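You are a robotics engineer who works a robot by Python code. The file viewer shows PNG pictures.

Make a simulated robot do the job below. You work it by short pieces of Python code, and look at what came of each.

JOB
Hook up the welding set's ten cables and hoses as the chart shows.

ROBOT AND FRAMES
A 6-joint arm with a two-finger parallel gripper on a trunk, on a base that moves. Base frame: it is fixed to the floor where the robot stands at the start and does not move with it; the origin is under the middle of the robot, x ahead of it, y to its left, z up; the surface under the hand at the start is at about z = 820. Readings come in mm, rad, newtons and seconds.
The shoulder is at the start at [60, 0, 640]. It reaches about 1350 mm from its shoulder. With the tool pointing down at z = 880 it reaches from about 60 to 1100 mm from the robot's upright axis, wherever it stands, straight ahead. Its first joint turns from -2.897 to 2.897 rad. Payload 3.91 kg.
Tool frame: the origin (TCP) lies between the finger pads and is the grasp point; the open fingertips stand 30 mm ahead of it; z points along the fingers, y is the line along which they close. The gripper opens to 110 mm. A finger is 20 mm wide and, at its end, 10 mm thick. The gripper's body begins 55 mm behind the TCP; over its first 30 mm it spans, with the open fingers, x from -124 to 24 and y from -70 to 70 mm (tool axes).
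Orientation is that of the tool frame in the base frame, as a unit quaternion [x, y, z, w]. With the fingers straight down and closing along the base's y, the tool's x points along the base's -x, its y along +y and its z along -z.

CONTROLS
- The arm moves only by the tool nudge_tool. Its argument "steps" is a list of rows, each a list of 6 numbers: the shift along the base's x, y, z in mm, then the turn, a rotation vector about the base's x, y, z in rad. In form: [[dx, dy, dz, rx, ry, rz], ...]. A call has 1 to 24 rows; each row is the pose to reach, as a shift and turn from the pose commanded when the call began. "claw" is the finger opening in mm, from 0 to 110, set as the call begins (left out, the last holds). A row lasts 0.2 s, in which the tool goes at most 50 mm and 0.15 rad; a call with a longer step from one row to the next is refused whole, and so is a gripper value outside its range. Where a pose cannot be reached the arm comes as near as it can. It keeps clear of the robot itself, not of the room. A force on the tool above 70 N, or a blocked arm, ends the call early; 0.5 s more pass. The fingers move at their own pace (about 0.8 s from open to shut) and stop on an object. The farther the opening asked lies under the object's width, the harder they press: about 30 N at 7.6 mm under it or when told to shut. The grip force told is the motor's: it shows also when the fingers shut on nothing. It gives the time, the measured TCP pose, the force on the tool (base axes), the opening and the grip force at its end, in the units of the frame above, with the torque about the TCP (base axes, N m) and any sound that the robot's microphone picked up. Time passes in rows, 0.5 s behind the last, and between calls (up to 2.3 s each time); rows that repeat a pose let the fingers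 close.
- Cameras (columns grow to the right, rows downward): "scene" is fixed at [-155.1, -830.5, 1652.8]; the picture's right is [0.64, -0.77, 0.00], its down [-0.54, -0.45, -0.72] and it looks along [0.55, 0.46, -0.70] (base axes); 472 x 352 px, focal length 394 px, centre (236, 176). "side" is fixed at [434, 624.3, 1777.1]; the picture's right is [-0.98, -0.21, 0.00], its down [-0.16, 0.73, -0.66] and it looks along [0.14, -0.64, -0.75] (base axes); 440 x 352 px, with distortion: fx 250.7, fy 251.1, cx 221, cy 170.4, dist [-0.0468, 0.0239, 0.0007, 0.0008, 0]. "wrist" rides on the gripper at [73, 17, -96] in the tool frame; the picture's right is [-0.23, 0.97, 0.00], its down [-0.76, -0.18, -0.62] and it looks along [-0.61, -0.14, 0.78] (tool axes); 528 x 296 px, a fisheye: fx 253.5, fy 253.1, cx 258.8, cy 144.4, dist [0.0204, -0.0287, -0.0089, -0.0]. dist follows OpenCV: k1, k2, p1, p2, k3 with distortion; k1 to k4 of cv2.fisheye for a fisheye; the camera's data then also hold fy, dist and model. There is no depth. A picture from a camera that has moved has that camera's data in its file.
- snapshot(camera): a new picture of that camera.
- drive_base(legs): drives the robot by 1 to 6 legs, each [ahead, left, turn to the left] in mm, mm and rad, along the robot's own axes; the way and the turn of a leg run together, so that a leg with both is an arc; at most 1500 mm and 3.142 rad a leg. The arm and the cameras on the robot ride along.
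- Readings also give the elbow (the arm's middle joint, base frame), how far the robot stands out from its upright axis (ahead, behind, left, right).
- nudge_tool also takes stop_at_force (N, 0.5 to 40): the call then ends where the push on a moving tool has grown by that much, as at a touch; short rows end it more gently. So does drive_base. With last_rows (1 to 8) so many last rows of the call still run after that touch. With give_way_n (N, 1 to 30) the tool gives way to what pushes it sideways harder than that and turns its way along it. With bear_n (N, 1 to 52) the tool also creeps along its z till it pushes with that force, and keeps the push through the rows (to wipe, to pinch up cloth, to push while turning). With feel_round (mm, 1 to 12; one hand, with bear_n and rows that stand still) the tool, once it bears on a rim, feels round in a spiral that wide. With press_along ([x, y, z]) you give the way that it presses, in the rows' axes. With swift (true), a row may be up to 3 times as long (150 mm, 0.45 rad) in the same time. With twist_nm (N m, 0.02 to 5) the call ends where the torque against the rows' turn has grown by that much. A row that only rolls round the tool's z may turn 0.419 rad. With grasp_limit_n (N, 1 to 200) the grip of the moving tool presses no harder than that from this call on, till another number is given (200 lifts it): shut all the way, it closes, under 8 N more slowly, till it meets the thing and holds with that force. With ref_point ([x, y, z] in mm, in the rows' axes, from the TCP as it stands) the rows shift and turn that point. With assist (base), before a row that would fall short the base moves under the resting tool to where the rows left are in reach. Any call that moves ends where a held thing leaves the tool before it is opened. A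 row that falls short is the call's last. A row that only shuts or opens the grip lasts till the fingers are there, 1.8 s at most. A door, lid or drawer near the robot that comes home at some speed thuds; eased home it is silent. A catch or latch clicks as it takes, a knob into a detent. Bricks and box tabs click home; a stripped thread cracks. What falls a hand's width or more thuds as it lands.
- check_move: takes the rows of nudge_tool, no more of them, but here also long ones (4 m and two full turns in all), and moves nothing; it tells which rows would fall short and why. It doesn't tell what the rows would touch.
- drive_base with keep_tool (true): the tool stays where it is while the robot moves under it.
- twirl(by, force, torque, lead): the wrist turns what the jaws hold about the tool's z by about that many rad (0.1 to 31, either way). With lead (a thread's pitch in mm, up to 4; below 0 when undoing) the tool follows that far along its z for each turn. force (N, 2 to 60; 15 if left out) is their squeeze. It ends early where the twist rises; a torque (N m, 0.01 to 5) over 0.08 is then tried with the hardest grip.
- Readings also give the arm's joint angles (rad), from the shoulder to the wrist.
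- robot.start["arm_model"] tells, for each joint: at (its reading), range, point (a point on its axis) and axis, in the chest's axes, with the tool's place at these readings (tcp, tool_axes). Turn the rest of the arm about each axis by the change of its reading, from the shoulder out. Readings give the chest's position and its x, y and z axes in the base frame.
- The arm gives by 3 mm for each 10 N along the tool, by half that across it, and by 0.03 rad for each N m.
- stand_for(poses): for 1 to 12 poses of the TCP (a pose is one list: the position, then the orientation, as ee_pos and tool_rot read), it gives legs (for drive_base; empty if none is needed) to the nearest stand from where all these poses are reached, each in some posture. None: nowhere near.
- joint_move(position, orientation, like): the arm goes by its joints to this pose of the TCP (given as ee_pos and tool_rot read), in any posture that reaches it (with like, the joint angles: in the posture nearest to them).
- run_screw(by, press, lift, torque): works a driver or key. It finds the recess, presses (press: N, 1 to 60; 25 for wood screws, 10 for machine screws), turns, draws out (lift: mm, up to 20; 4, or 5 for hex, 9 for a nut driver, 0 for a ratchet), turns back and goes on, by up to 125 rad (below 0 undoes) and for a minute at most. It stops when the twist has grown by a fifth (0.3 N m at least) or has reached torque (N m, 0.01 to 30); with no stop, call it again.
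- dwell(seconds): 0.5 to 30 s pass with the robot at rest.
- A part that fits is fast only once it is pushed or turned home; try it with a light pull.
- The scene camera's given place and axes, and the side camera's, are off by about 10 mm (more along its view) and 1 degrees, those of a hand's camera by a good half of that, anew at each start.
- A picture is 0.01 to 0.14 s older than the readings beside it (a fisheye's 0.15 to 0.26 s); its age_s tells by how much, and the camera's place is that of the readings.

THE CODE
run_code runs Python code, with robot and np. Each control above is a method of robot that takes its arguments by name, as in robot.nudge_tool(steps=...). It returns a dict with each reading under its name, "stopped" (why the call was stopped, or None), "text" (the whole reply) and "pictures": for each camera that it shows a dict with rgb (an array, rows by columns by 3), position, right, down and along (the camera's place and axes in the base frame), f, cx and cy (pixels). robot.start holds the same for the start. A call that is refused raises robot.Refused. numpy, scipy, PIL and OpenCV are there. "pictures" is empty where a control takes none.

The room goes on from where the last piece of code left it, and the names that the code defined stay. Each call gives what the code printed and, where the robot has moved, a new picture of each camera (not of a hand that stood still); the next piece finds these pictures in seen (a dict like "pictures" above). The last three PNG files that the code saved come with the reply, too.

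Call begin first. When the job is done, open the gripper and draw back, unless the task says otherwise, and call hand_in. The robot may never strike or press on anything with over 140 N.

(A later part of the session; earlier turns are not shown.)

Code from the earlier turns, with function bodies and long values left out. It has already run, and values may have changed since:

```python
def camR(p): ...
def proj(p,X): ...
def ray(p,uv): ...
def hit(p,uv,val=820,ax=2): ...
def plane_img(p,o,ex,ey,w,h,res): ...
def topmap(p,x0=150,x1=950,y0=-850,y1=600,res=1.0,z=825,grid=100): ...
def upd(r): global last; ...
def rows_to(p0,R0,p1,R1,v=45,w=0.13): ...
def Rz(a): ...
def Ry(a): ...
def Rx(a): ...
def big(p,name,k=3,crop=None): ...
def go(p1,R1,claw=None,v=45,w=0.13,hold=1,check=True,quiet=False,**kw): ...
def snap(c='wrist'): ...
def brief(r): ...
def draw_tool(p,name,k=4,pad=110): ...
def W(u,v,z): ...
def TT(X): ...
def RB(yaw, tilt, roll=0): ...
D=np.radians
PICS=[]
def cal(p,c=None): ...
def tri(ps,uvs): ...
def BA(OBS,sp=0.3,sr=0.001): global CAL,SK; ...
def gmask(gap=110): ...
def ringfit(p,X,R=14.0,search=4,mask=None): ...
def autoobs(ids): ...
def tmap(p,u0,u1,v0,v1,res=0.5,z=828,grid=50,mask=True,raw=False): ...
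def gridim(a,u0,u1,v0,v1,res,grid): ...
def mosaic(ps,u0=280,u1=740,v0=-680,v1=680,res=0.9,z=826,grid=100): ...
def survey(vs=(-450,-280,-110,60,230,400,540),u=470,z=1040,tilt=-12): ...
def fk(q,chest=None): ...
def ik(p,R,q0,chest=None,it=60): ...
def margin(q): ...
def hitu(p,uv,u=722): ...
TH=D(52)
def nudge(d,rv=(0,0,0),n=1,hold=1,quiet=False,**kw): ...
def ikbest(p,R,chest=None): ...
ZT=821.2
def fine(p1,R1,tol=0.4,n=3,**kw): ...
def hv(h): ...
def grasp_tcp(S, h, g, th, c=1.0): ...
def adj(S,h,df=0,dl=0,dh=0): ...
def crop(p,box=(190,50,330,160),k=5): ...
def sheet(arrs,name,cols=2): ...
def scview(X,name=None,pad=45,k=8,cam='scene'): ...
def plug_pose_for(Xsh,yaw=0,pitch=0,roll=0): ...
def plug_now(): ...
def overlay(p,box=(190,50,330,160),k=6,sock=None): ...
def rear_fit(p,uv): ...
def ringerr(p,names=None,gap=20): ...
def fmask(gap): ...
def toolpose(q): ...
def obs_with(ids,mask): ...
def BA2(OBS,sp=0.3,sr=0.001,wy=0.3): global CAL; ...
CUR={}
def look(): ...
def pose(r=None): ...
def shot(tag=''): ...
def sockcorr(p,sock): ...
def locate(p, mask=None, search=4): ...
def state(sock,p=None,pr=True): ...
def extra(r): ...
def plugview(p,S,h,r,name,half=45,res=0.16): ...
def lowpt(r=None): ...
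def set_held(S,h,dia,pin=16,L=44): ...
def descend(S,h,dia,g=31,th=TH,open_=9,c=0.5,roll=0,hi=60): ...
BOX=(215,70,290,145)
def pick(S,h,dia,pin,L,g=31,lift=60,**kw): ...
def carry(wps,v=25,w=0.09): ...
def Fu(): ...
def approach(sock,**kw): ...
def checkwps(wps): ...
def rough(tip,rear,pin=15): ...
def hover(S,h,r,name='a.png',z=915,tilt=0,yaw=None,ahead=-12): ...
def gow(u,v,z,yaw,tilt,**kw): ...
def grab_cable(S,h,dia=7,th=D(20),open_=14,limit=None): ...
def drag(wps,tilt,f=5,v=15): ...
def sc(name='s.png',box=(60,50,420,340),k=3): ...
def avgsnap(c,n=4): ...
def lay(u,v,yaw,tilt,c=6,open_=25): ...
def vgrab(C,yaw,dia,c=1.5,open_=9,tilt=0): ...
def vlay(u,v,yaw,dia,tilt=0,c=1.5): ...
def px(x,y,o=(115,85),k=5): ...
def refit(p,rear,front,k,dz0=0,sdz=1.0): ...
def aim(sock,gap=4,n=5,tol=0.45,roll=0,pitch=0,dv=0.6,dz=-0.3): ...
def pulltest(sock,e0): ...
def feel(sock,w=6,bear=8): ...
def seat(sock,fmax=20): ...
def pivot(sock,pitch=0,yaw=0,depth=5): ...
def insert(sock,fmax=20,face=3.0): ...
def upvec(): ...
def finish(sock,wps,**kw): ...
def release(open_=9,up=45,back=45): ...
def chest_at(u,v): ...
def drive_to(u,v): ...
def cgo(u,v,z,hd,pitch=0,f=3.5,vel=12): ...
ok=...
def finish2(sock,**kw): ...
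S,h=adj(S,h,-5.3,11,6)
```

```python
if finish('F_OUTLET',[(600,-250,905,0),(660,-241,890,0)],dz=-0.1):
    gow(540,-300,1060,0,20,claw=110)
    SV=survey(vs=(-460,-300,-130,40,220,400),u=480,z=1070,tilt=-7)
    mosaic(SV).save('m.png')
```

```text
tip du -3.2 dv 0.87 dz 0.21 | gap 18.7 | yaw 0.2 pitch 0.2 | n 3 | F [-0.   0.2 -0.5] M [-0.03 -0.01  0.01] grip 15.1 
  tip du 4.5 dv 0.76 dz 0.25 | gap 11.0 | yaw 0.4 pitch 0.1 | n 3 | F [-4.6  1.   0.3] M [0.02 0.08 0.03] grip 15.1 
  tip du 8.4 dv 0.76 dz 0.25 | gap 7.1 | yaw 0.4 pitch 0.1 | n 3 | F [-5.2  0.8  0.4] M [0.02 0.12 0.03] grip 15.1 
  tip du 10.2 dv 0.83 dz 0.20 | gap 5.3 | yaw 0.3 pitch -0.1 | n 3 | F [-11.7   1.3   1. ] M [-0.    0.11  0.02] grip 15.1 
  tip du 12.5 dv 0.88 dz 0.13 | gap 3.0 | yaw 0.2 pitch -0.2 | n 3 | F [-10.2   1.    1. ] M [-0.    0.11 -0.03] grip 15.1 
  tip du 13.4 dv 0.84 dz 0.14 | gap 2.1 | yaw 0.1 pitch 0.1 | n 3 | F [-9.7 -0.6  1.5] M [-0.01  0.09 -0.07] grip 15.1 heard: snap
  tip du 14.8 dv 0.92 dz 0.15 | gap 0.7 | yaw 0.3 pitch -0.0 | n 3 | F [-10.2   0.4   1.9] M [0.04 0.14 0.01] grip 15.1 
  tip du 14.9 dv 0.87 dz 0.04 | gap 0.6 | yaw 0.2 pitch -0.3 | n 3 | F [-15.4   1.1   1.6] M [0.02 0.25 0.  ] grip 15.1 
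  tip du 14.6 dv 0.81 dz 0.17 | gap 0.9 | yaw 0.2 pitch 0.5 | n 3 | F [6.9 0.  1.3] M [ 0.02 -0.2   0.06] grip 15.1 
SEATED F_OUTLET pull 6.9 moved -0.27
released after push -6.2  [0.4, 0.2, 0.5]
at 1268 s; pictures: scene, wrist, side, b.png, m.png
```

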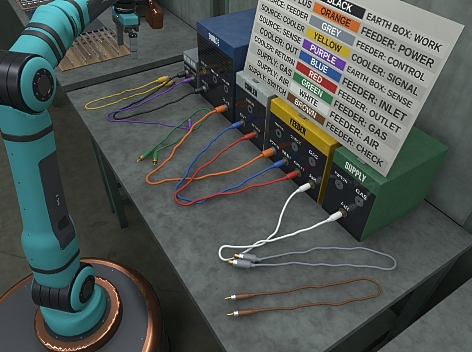

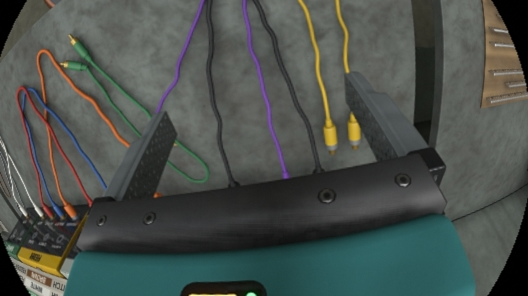

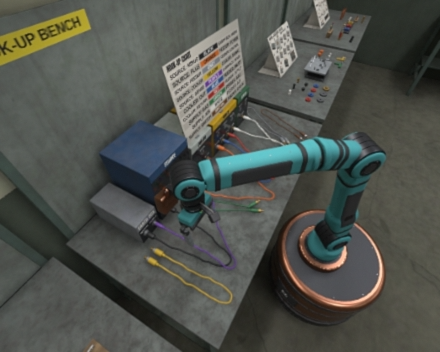

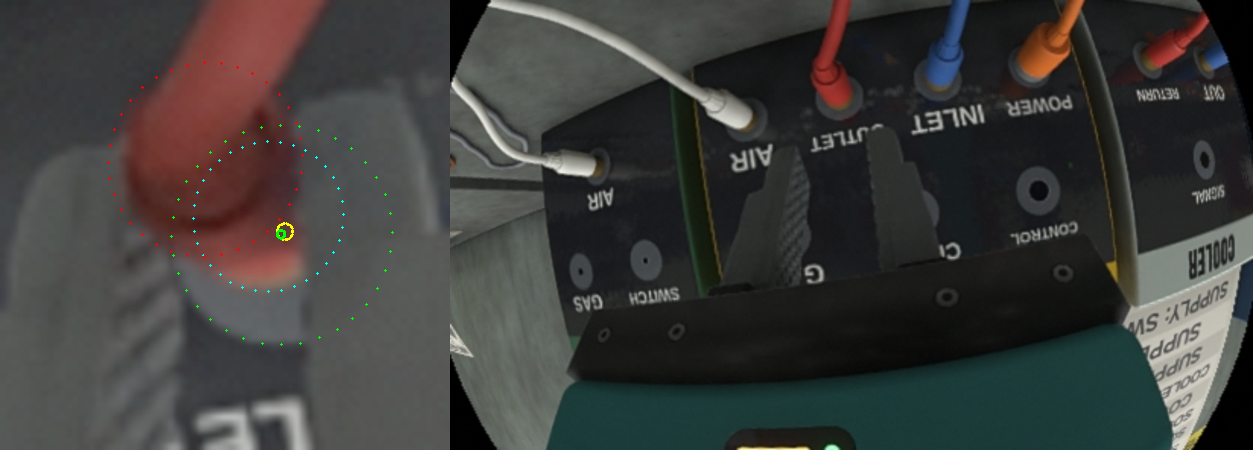

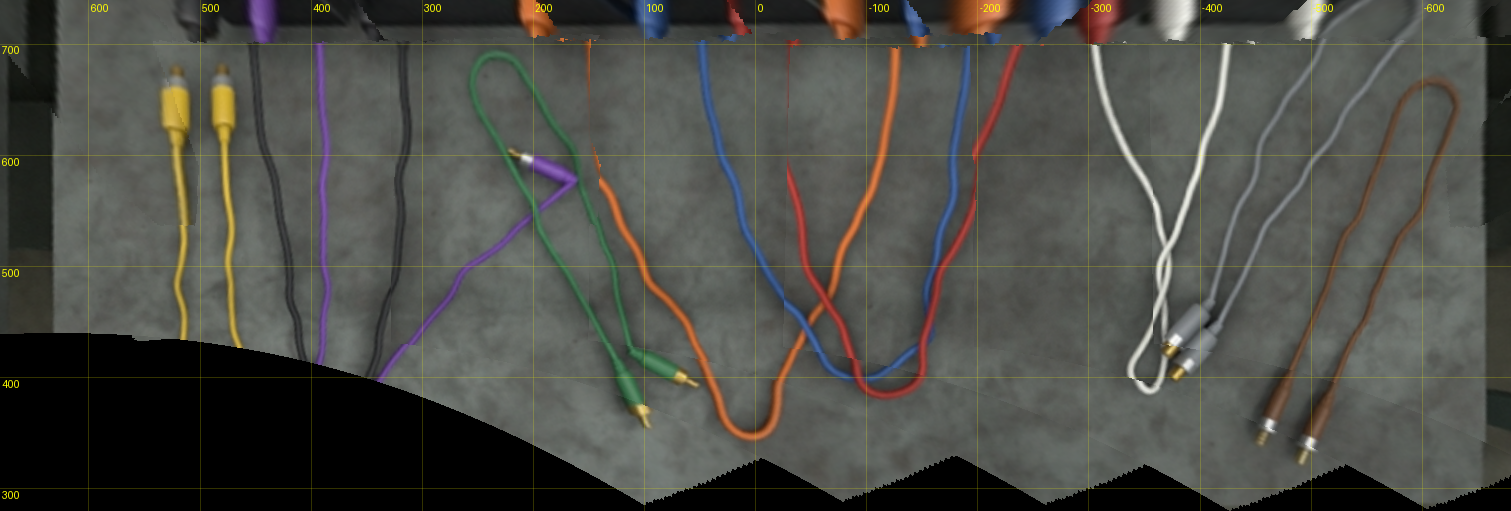

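```python
gow(450,100,1070,-40,0)
drive_to(-25,180)
S=(400,70);h=D(-113)
hover(S,h,8,'a.png',z=920)
for dz in (0,60):
    print(ikbest(grasp_tcp(S,h,30,TH)+[0,0,dz],RB(h,TH)))
```

```text
[27.7, 171.0, -0.004] [-24.404 171.501   0.   ] None 
[ 0.136 -0.126  0.     2.273 -0.728  1.589  2.352]
[ 0.136 -0.174  0.     2.197 -0.734  1.682  2.269]
at 1276 s; pictures: scene, wrist, side, a.png
```

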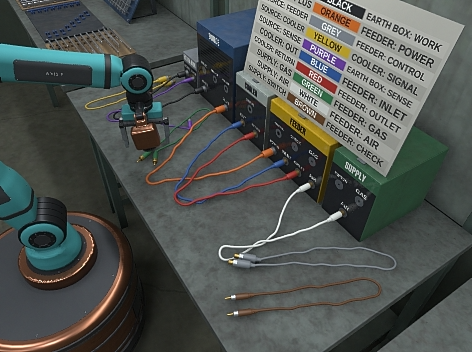

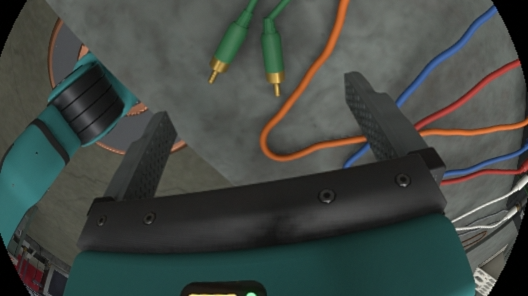

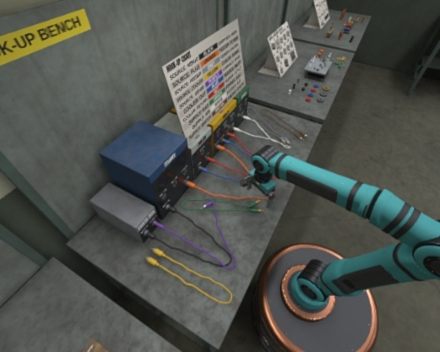

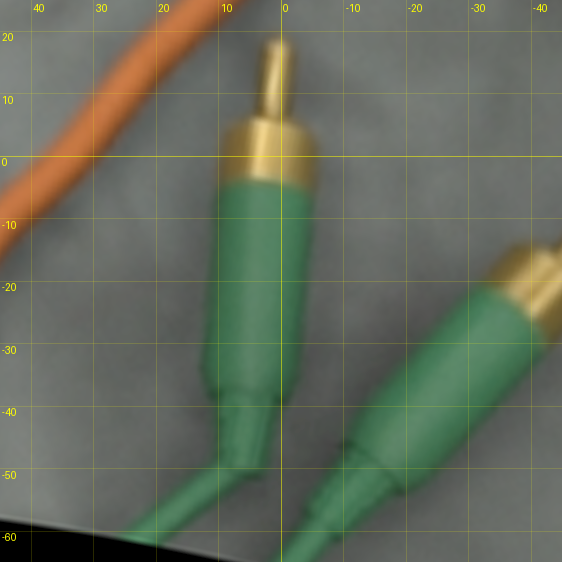

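```python
S,h=adj(S,h,4.5,1.8,-4.8)
pick(S,h,16.2,14,43,g=30,open_=6,hi=50,lift=50)
```

```text
err [-0.506  0.417  1.825] low 2.2 F [0.4, -0.3, -0.2] [-0.03, 0.0, -0.02] q [0.164, -0.11, 0.0, 2.251, -0.695, 1.616, 2.386]
NOT DOWN
at 1283 s; pictures: scene, wrist, side, a.png
```

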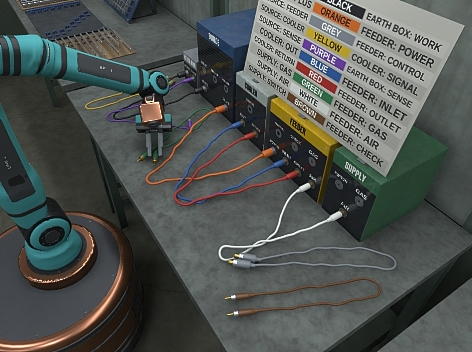

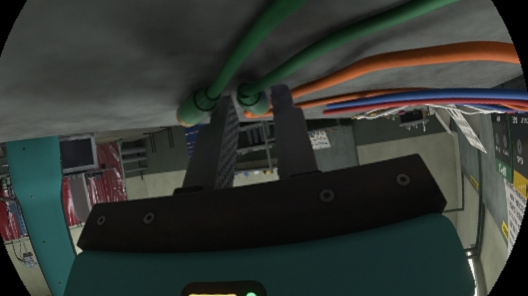

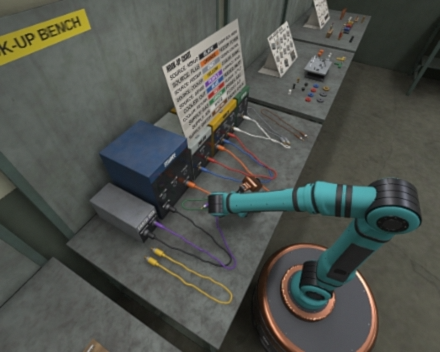

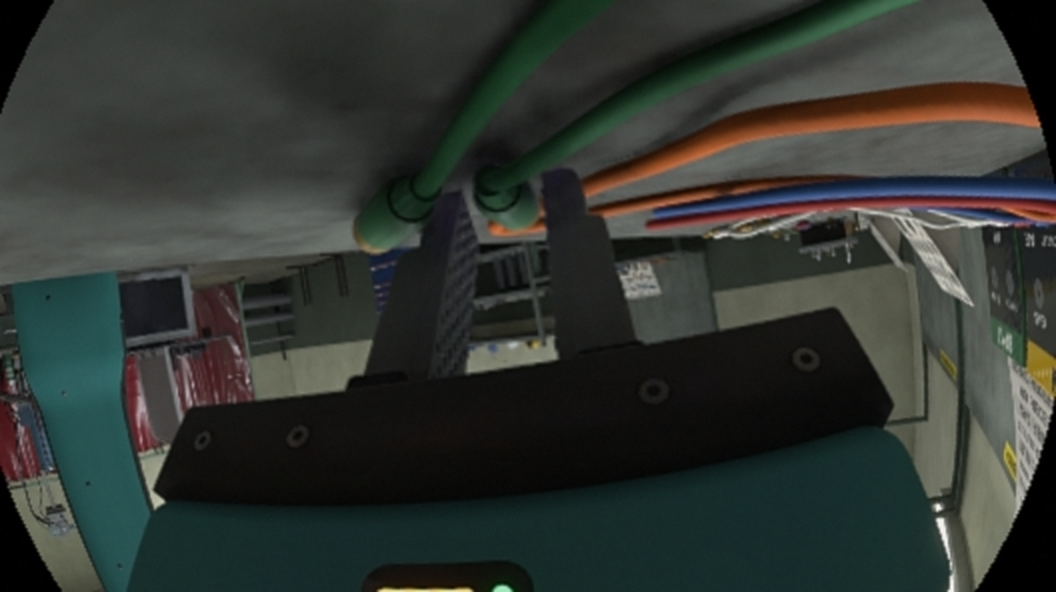

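```python
def pick2(S,h,dia,pin,L,lift=60):
    for i in range(3):
        lo=lowpt()[2]-ZT
        if lo<0.9: break
        r=nudge([0,0,-lo+0.2],n=3,hold=2,stop_at_force=3,quiet=True)
        if r['stopped']: break
    lo=lowpt()[2]-ZT; print('low',round(lo,1))
    if lo>2.2: print('NOT DOWN'); big(look(),'a.png',2); return False
    r=nudge([0,0,0],hold=5,claw=0,quiet=True); p1=shot('g'); set_held(S,h,dia,pin,L)
    r=nudge([0,0,lift],n=5,hold=1,quiet=True); p2=shot('g2'); print('gap',r['finger_gap'],r['gripper_force'],r['wrist_force'],extra(r))
    sheet([overlay(p1,BOX,6),overlay(p2,BOX,6)],'a.png'); return True
def pick(S,h,dia,pin,L,g=31,lift=60,**kw):
    descend(S,h,dia,g,**kw); return pick2(S,h,dia,pin,L,lift)
pick2(S,h,16.2,14,43,50)
```

```text
low 2.2
NOT DOWN
at 1285 s; pictures: scene, wrist, side, a.png
```

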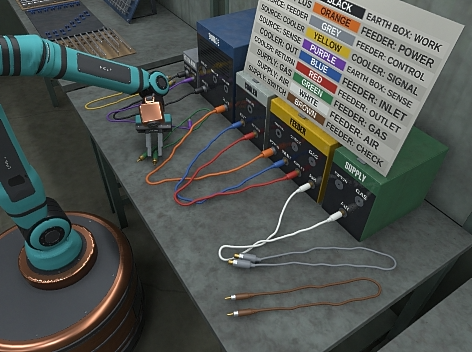

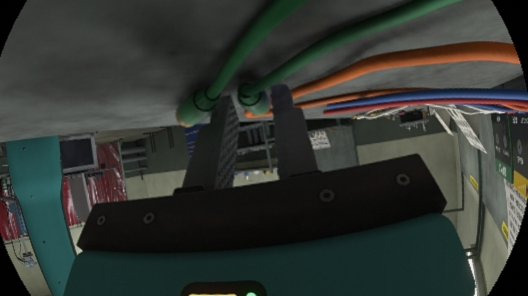

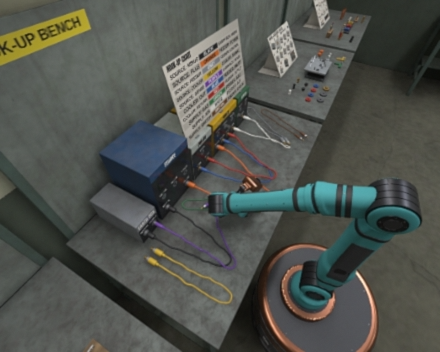

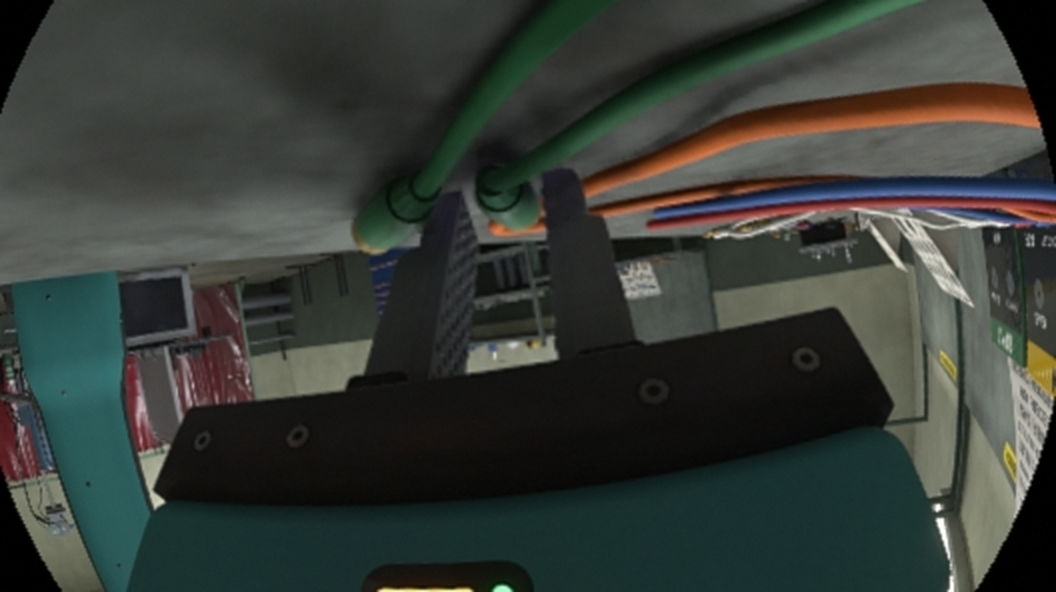

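```python
def close_lift(S,h,dia,pin,L,lift=60):
    r=nudge([0,0,0],hold=5,claw=0,quiet=True); p1=shot('g'); set_held(S,h,dia,pin,L)
    r=nudge([0,0,lift],n=5,hold=1,quiet=True); p2=shot('g2'); print('gap',r['finger_gap'],r['gripper_force'],r['wrist_force'],extra(r))
    sheet([overlay(p1,BOX,6),overlay(p2,BOX,6)],'a.png'); return True
close_lift(S,h,16.2,14,43,50)
```

```text
held [-11.954   0.7    51.17 ] 51.70012080994504
gap 14.6 30.4 [0.2, 0.1, -0.1]
at 1289 s; pictures: scene, wrist, side, a.png
```

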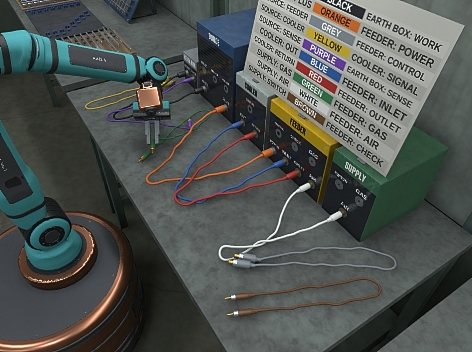

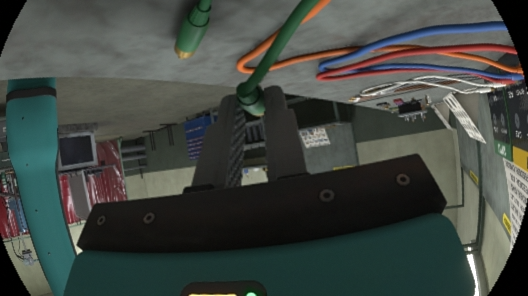

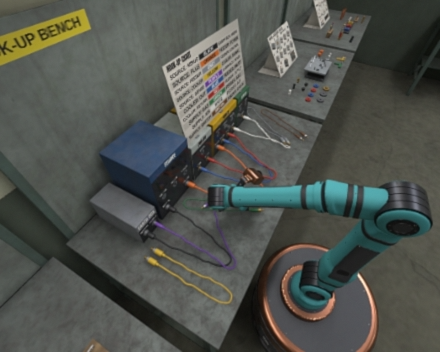

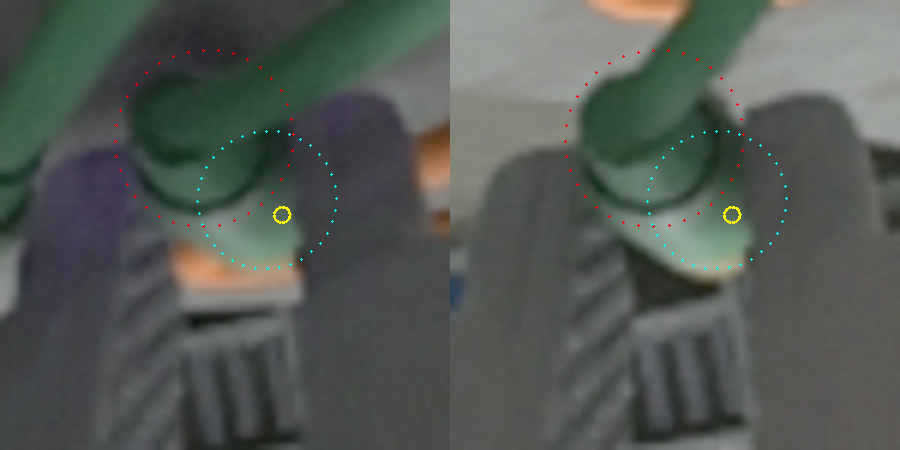

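```python
refit(PICS[-1],(201,146),[(262,281),(295,275)],6,dz0=1.0,sdz=1.5)
ok=cgo(480,120,960,-90,vel=15) and cgo(560,170,1150,-50,vel=15) and cgo(580,170,1300,-25,10,vel=15)
sc(box=(110,60,270,190),k=4)
```

```text
shoulder up 1.39 pitch 0.3 y -0.05 res [ 0.  -0.   0.1 -0.   0.3 -0.1]
(480, 120, 960) [-0.3  0.  -0.4] 14.6 
(560, 170, 1150) [-0.5  0.4 -1. ] 14.6 
(580, 170, 1300) [ 0.8  0.1 -0.9] 14.6
at 1309 s; pictures: scene, wrist, side, s.png
```

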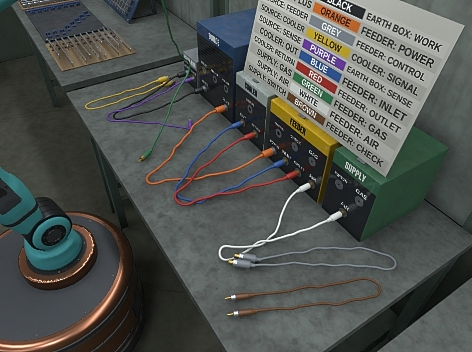

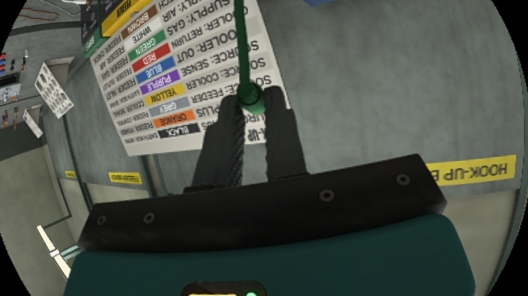

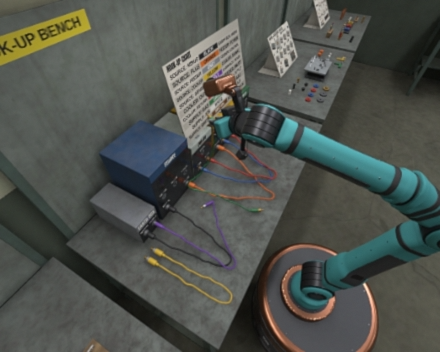

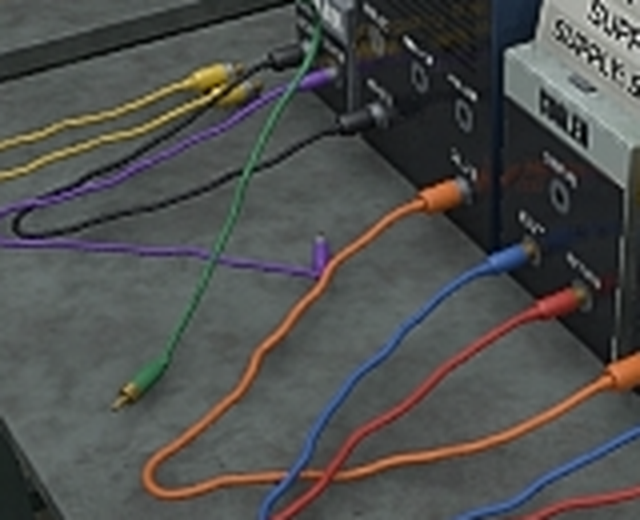

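```python
ok=cgo(500,115,1470,-15,25,vel=15) and cgo(490,110,1620,-10,40,vel=12)
r=upd(robot.dwell(seconds=2))
a=snap('scene'); big(a,'a.png',3,(90,0,250,200))
if ok:
    drive_to(-25,-200); upd(robot.dwell(seconds=2))
    ok=cgo(670,-262,1610,-10,40,vel=8); upd(robot.dwell(seconds=4))
    sc(box=(150,60,330,280),k=3)
```

```text
(500, 115, 1470) [ 0.3  0.1 -0.6] 14.6 
(490, 110, 1620) [-0.  -0.2 -1.9] 14.6 
[-86.0, -180.1, -0.012] [ -28.552 -197.527    0.   ] None 
(670, -262, 1610) [-0.2 -0.9 -0.5] 14.6
at 1344 s; pictures: scene, wrist, side, a.png, s.png
```

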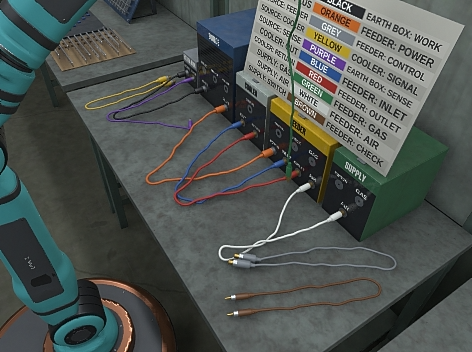

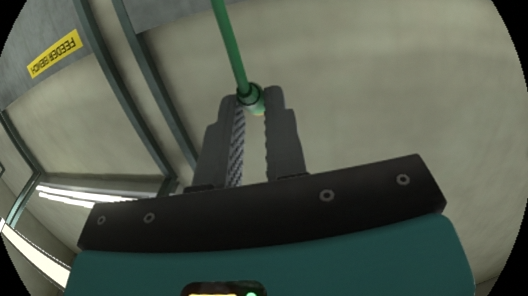

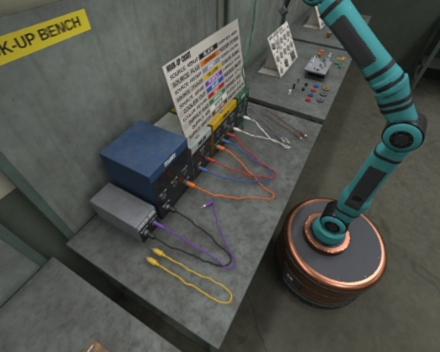

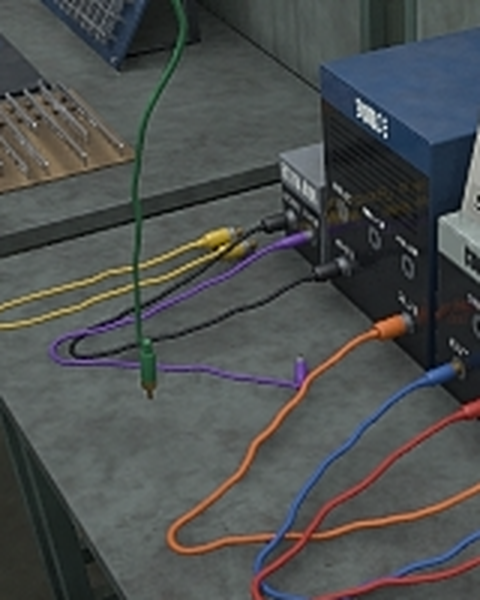

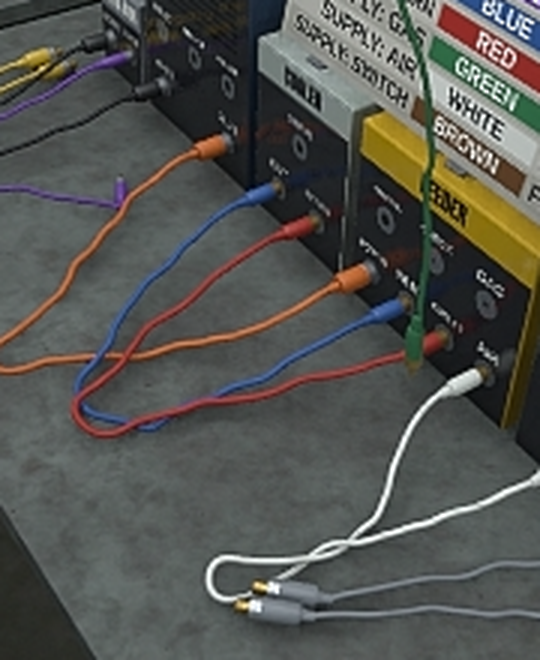

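```python
ok=cgo(670,-258,1530,-10,35,vel=10) and cgo(630,-255,1480,-10,30,vel=10) and cgo(560,-245,1400,-10,20,vel=10)
ok=ok and cgo(490,-220,1270,-10,10,vel=15) and cgo(490,-270,1160,-15,0,vel=15) and cgo(560,-400,1060,-10,0,vel=15) and cgo(650,-461,975,0,0,vel=15)
if ok: approach('S_GAS',dz=-0.1).save('b.png')
```

```text
(670, -258, 1530) [ 0.5  0.4 -0.2] 14.6 
(630, -255, 1480) [ 0.4 -0.5 -0.3] 14.6 
(560, -245, 1400) [ 0.5 -0.3 -0.6] 14.6 
(490, -220, 1270) [ 0.3  0.9 -0.2] 14.6 
(490, -270, 1160) [ 0.8 -0.6 -0.3] 14.6 
(560, -400, 1060) [-0.1  0.2 -0.5] 14.6 
(650, -461, 975) [0.1 0.  0. ] 14.6 
  tip du -4.1 dv 0.50 dz -0.47 | gap 18.1 | yaw -0.0 pitch -0.4 | n 2 | F [-0.3  0.1 -0.2] M [-0.01  0.02  0.  ] grip 14.6
at 1392 s; pictures: scene, wrist, side, b.png
```

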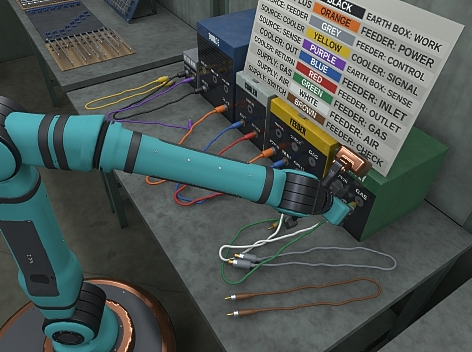

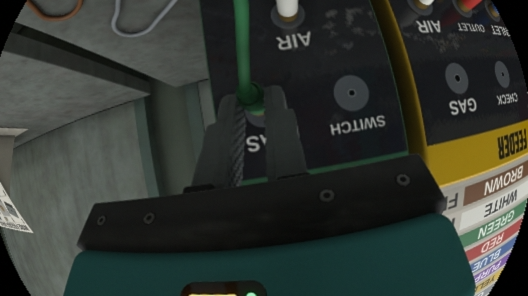

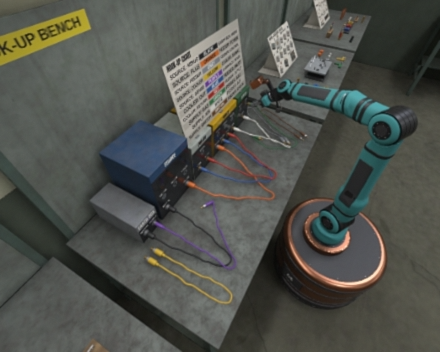

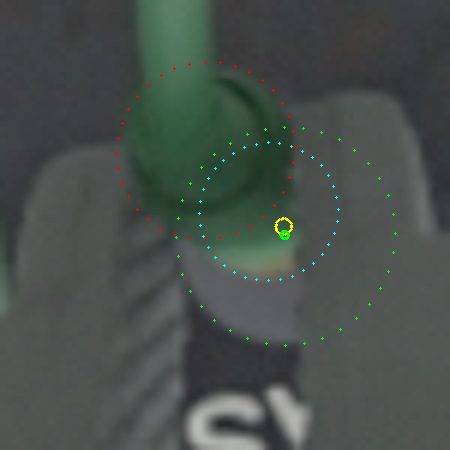

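```python
if finish2('S_GAS',dz=-0.1):
    gow(540,-420,1050,0,20,claw=110)
    ps=[]
    for u,v in [(540,-380),(420,-400)]:
        gow(u,v,1010,0,-3); ps.append(shot('x'))
    mosaic(ps,290,700,-650,-180,0.45,grid=50).save('m.png')
```

```text
tip du -4.2 dv 0.48 dz -0.45 | gap 18.2 | yaw -0.0 pitch -0.4 | n 2 | F [ 0.2  0.3 -0.2] M [-0.01  0.03 -0.03] grip 14.6 
  tip du 5.2 dv 0.79 dz 0.63 | gap 8.8 | yaw 0.4 pitch -0.3 | n 2 | F [-3.4  3.3  0.8] M [0.1  0.01 0.18] grip 14.6 
  tip du 6.9 dv 0.77 dz 0.44 | gap 7.1 | yaw 0.2 pitch -0.3 | n 2 | F [-6.4  2.1  2.8] M [ 0.06 -0.05  0.12] grip 14.6 
  tip du 9.8 dv 0.53 dz 0.04 | gap 4.2 | yaw 0.3 pitch -0.7 | n 2 | F [-12.2   3.    2.2] M [0.09 0.13 0.17] grip 14.6 
  tip du 11.2 dv 0.39 dz 0.00 | gap 2.8 | yaw 0.1 pitch -0.6 | n 2 | F [-9.8  2.2  1.9] M [0.05 0.1  0.13] grip 14.6 heard: snap
  tip du 13.1 dv 0.56 dz -0.06 | gap 0.9 | yaw 0.2 pitch -0.7 | n 2 | F [-11.7   1.9   1.9] M [0.01 0.18 0.11] grip 14.6 
  tip du 13.0 dv 0.45 dz -0.13 | gap 1.0 | yaw 0.1 pitch -1.0 | n 2 | F [-17.7   1.6   1.3] M [0.05 0.3  0.06] grip 14.6 
  tip du 12.7 dv 0.42 dz -0.01 | gap 1.3 | yaw -0.1 pitch 0.1 | n 2 | F [5.4 0.1 2.3] M [ 0.01 -0.22  0.  ] grip 14.6 
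SEATED S_GAS pull 5.4 moved -0.39
released after push -6.5  [-0.2, -1.4, 0.1]
at 1414 s; pictures: scene, wrist, side, m.png
```

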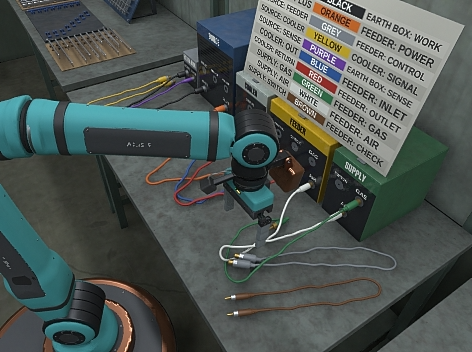

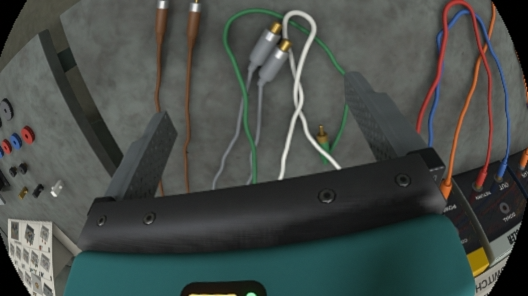

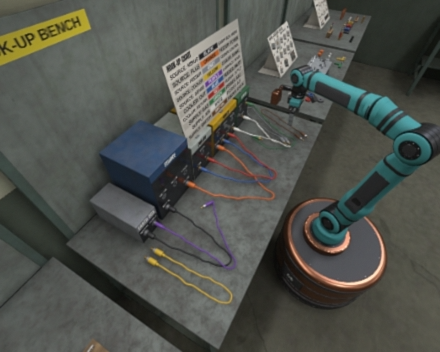

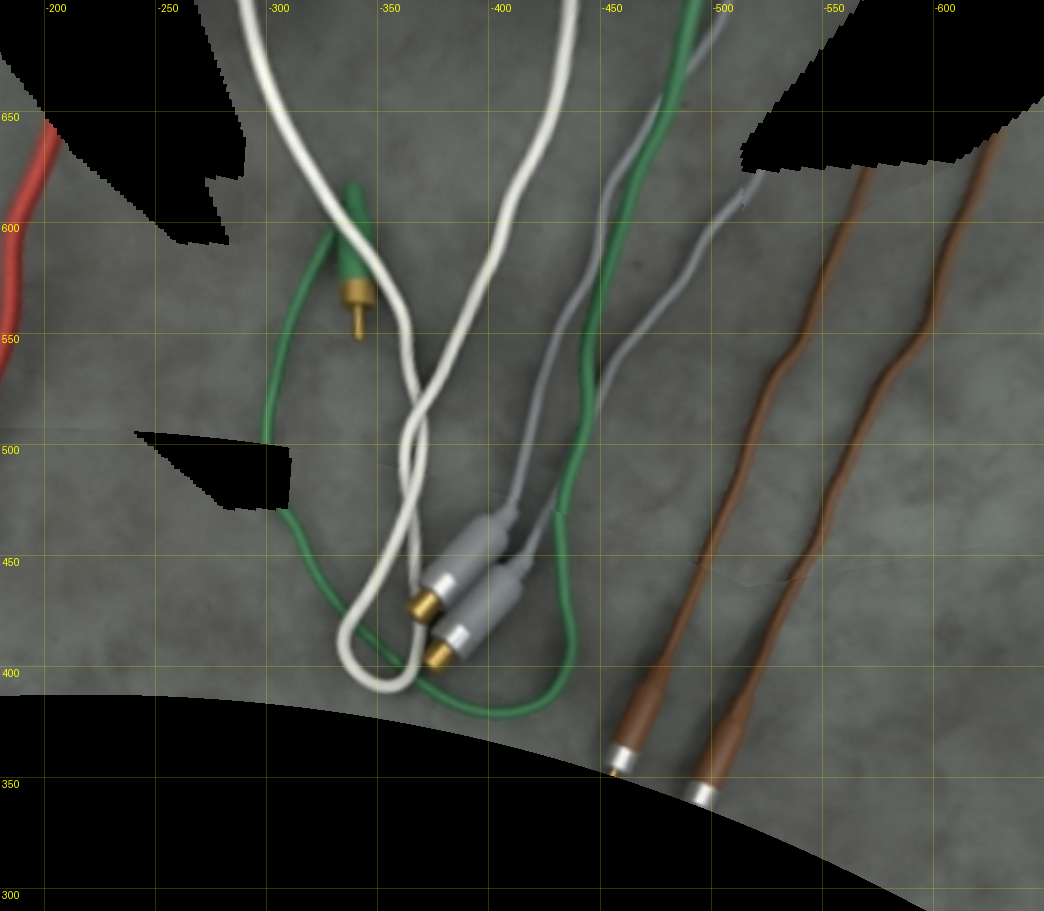

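```python
gow(545,-305,930,-15,5); p=shot('x'); tmap(p,490,630,-380,-250,0.35,822,20).save('a.png')
```

```text
at 1416 s; pictures: scene, wrist, side, a.png
```

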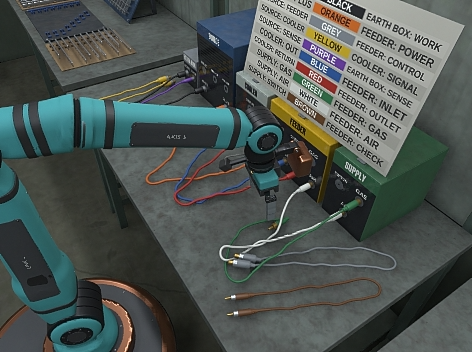

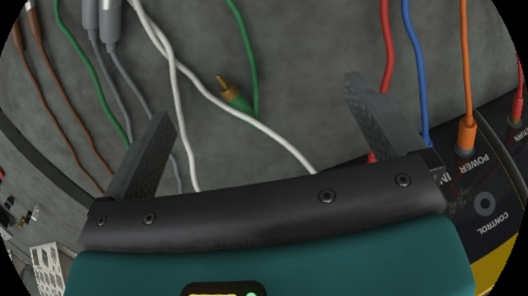

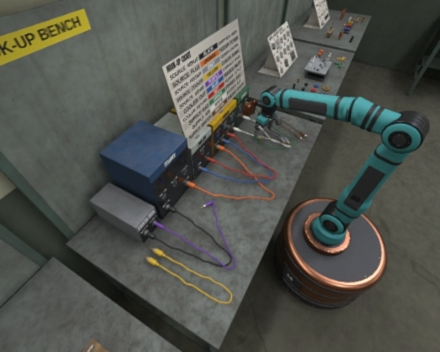

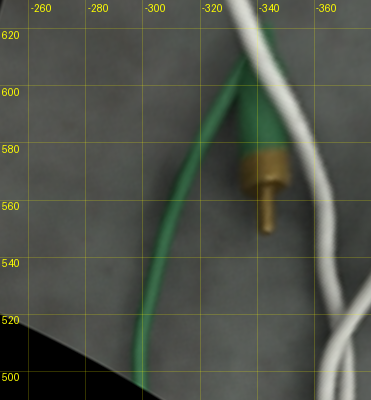

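```python
r=grab_cable((538,-304),D(-12),dia=5,th=D(8),open_=12)
if r['finger_gap']>2:
    if drag([(535,-300,868,-12),(540,-235,872,-25),(480,-235,868,-10),(405,-245,865,0)],8,f=3):
        lay(403,-245,0,8,c=3,open_=20)
gow(470,-260,960,0,0,claw=110); p=shot('x'); tmap(p,380,620,-400,-160,0.45,826,50).save('a.png')
```

```text
err [ 0.118 -0.367  0.44 ] low 0.7 F [0.1, -0.1, -0.2] [0.01, 0.01, 0.01] q [0.541, -0.12, 0.0, 2.103, 0.009, 1.016, -0.047]
gap 4.8 30.2
(535, -300, 868) [-0.286 -0.089 -0.3  ] 4.8 
(540, -235, 872) [-0.632  0.013 -0.3  ] 4.8 
(480, -235, 868) [-0.781  0.49   0.9  ] 4.8 
t 1435.9 pos [313.4, -353.5, 864.8] F [0.5, -0.9, -0.5] M [0.01, -0.02, 0.04] gap 4.8 30.2 stop stopped in row 6: the force on the tool changed by as much as was asked; the commanded pose now lies on the row's line, as far along as the tool got q [ 0.48 -0.39  0.    2.3   0.03  1.09 -0.2 ]
   >> stopped in row 6: the force on the tool changed by as much as was asked; the commanded pose now lies on the row's line, as far along as the tool got
(405, -245, 865) [ 0.745 -0.711 -0.5  ] 4.8 stopped in row 6: the force on the tool changed by as much as was asked; the commanded pose now lies on the ro
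at 1438 s; pictures: scene, wrist, side, a.png
```

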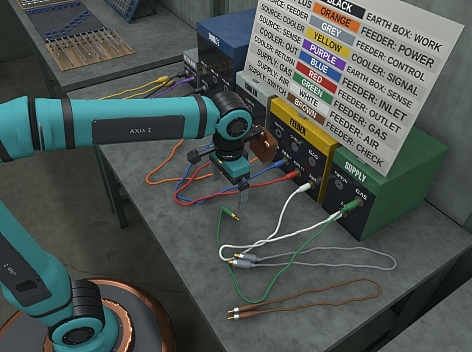

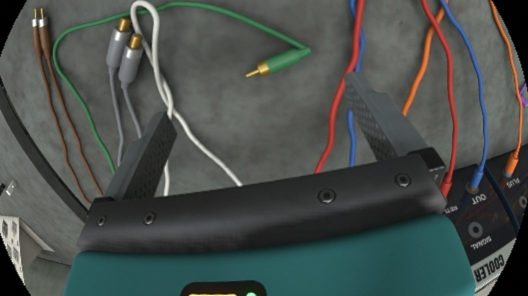

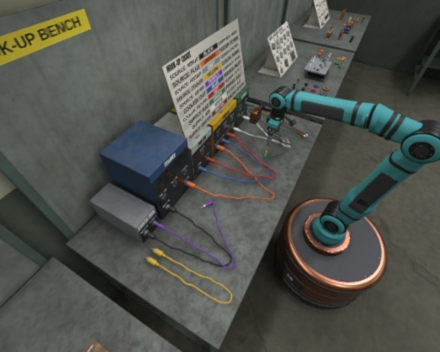

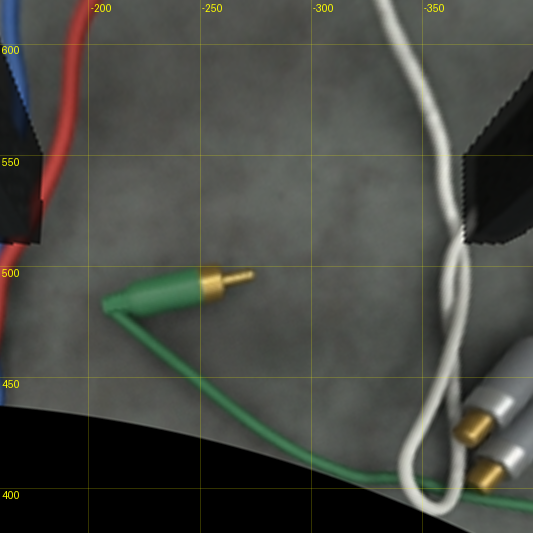

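```python
S=(493,-259);h=D(-80)
hover(S,h,8,'a.png',z=920);
```

```text
at 1441 s; pictures: scene, wrist, side, a.png
```

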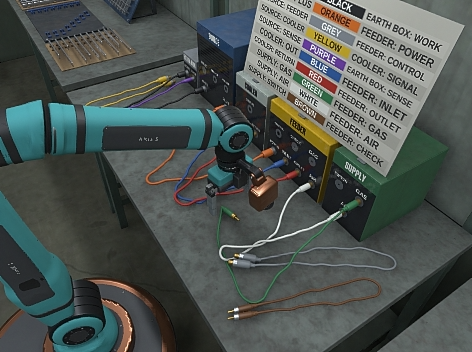

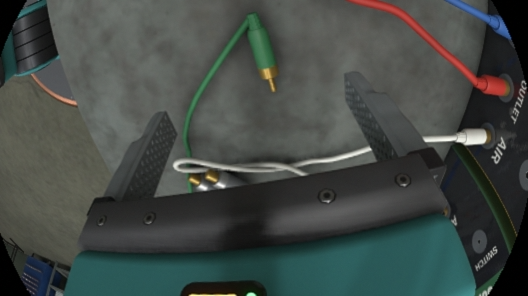

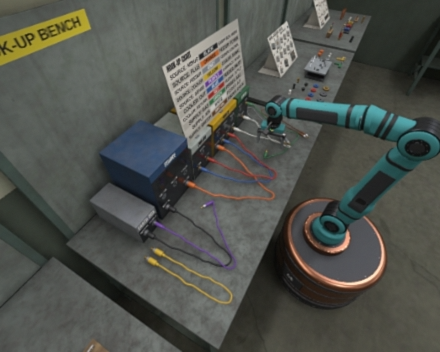

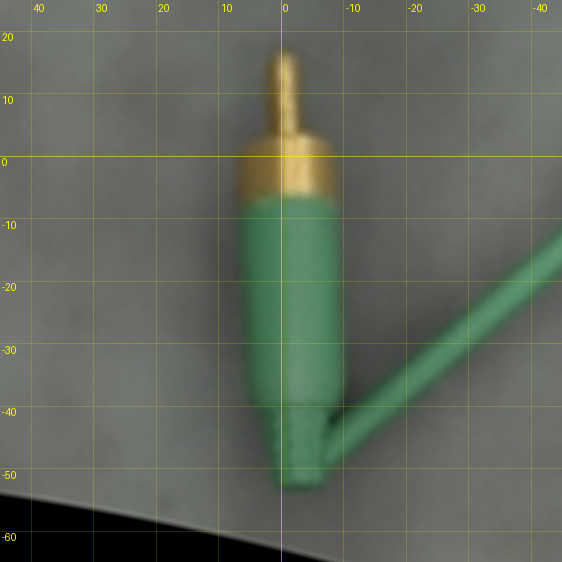

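```python
S,h=adj(S,h,2.3,-0.9,2)
pick(S,h,16.2,14,43,g=25,th=D(48),open_=6)
```

```text
err [ 0.034 -0.702  0.307] low 0.7 F [0.0, 0.2, 0.0] [-0.04, -0.01, 0.01] q [0.045, -0.182, 0.0, 2.295, -0.906, 1.232, 2.016]
low 0.7
held [-10.868   0.7    44.888] 47.930386233733685
gap 14.2 30.4 [0.2, 0.0, -1.5]
at 1453 s; pictures: scene, wrist, side, a.png
```

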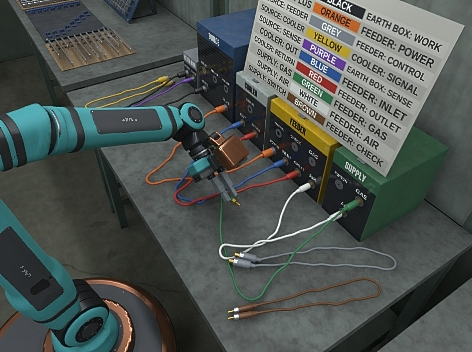

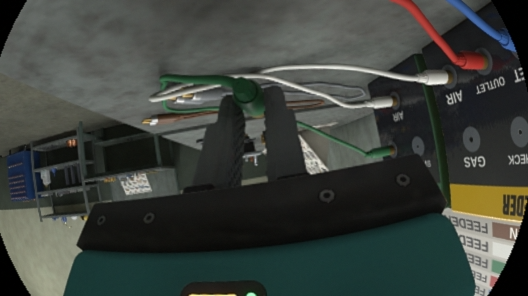

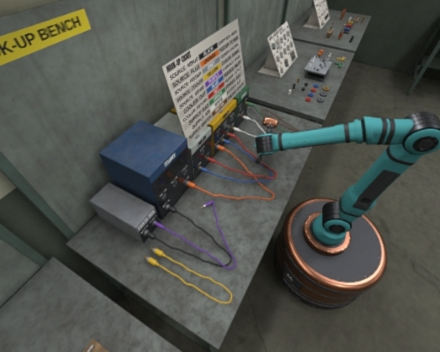

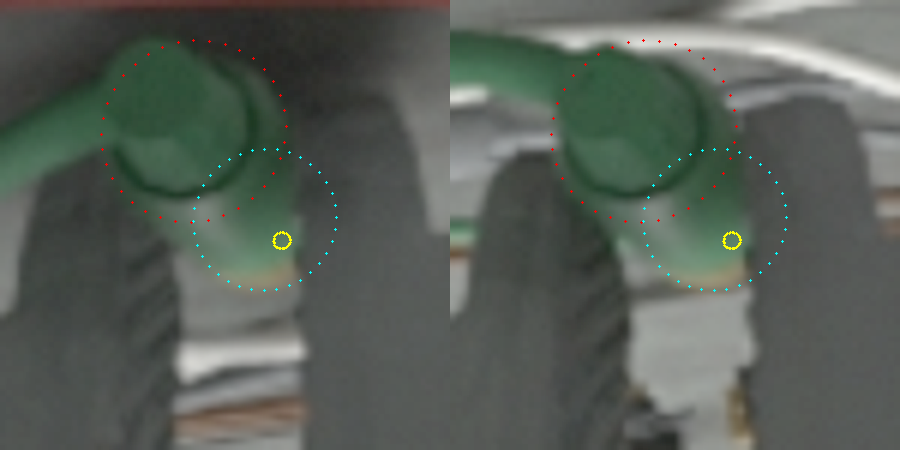

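```python
ok=cgo(480,-240,1050,-50,vel=15) and cgo(470,-200,1280,-20,10,vel=15)
sc(box=(180,120,400,330),k=3)
ok=ok and cgo(520,-130,1120,0,0,vel=15) and cgo(590,-200,1000,0,0,vel=15)
if ok: finish('F_GAS',[(650,-286,965,0)],dz=0.1)
```

```text
(480, -240, 1050) [ 0.6  0.3 -0.3] 14.2 
(470, -200, 1280) [ 0.7 -0.2 -0.7] 14.2 
(520, -130, 1120) [ 0.6  0.2 -0.1] 14.2 
(590, -200, 1000) [-0.4  1.1 -0.7] 14.2 
  tip du -3.5 dv 0.95 dz 0.03 | gap 17.5 | yaw -0.2 pitch -0.3 | n 6 | F [ 0.5 -0.1 -0.3] M [ 0.02 -0.02  0.02] grip 14.2 
  tip du 5.1 dv 0.91 dz -0.16 | gap 8.9 | yaw -0.2 pitch -0.3 | n 6 | F [-4.5  0.1 -0.1] M [0.01 0.03 0.04] grip 14.2 
  tip du 8.6 dv 0.89 dz -0.17 | gap 5.4 | yaw 0.0 pitch -0.3 | n 6 | F [-4.9  1.5  0.2] M [0.07 0.11 0.08] grip 14.2 
  tip du 10.3 dv 0.82 dz -0.16 | gap 3.7 | yaw 0.1 pitch -0.8 | n 6 | F [-11.3   2.7  -2.1] M [0.07 0.34 0.18] grip 14.2 
  tip du 12.1 dv 0.79 dz -0.15 | gap 1.9 | yaw 0.1 pitch -0.8 | n 6 | F [-11.    2.9  -2.4] M [0.08 0.29 0.13] grip 14.2 
  tip du 13.7 dv 0.82 dz -0.15 | gap 0.3 | yaw -0.0 pitch -0.7 | n 6 | F [-9.7  1.6 -2.6] M [0.06 0.32 0.09] grip 14.2 heard: snap
  tip du 14.6 dv 0.73 dz -0.17 | gap -0.6 | yaw 0.0 pitch -0.7 | n 5 | F [-10.4   1.9  -2.3] M [0.03 0.33 0.1 ] grip 14.2 
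  tip du 14.8 dv 0.77 dz -0.22 | gap -0.8 | yaw -0.0 pitch -0.9 | n 5 | F [-16.    0.7  -3.3] M [0.   0.4  0.06] grip 14.2 
  tip du 14.8 dv 0.73 dz -0.09 | gap -0.8 | yaw 0.1 pitch -0.1 | n 5 | F [ 4.5  2.9 -1.5] M [ 0.06 -0.03  0.16] grip 14.2 
SEATED F_GAS pull 4.5 moved -0.03
released after push -5.8  [-1.0, 0.2, -0.5]
at 1510 s; pictures: scene, wrist, side, s.png, b.png
```

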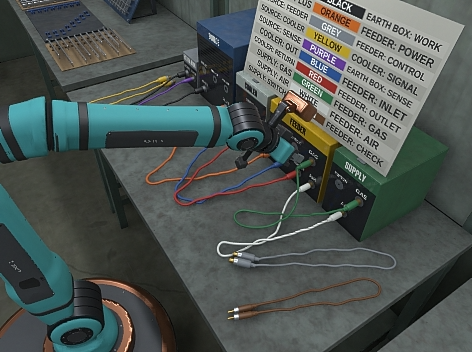

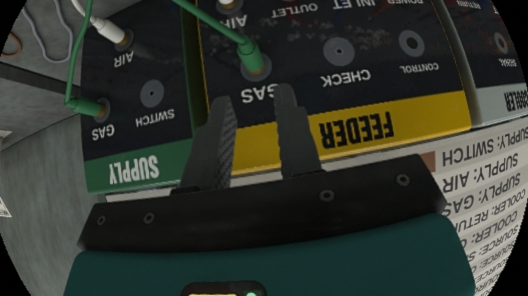

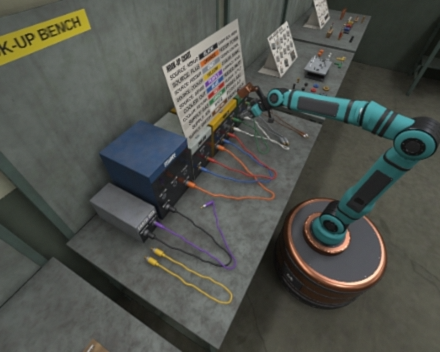

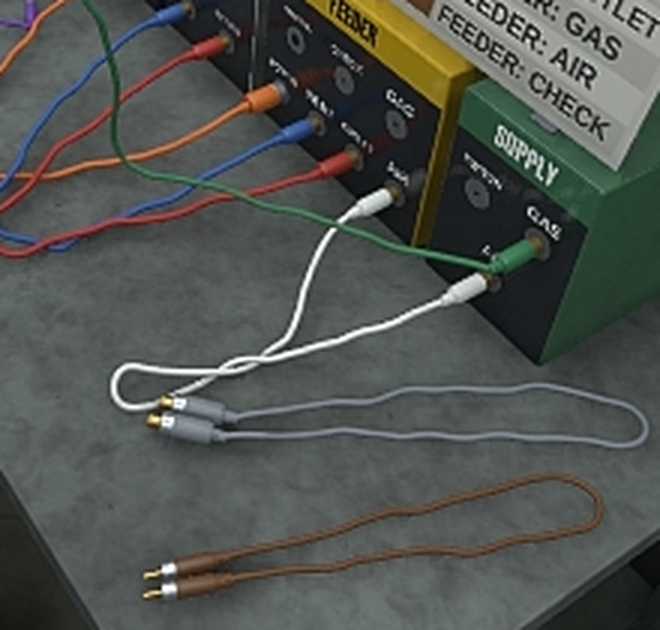

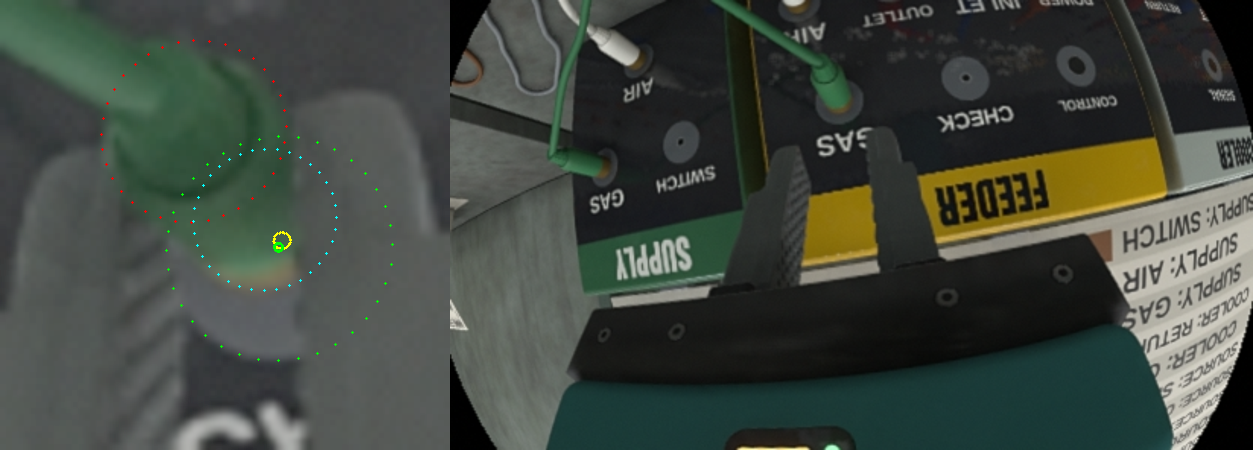

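```python
gow(520,-250,1090,0,20,claw=110)
drive_to(-25,50)
S=(594,211);h=D(67)
gow(540,170,1020,50,5)
hover(S,h,7,'a.png',z=925);
```

```text
[-10.7, 53.3, 0.003] [-26.066  47.707   0.   ] None
at 1517 s; pictures: scene, wrist, side, a.png
```

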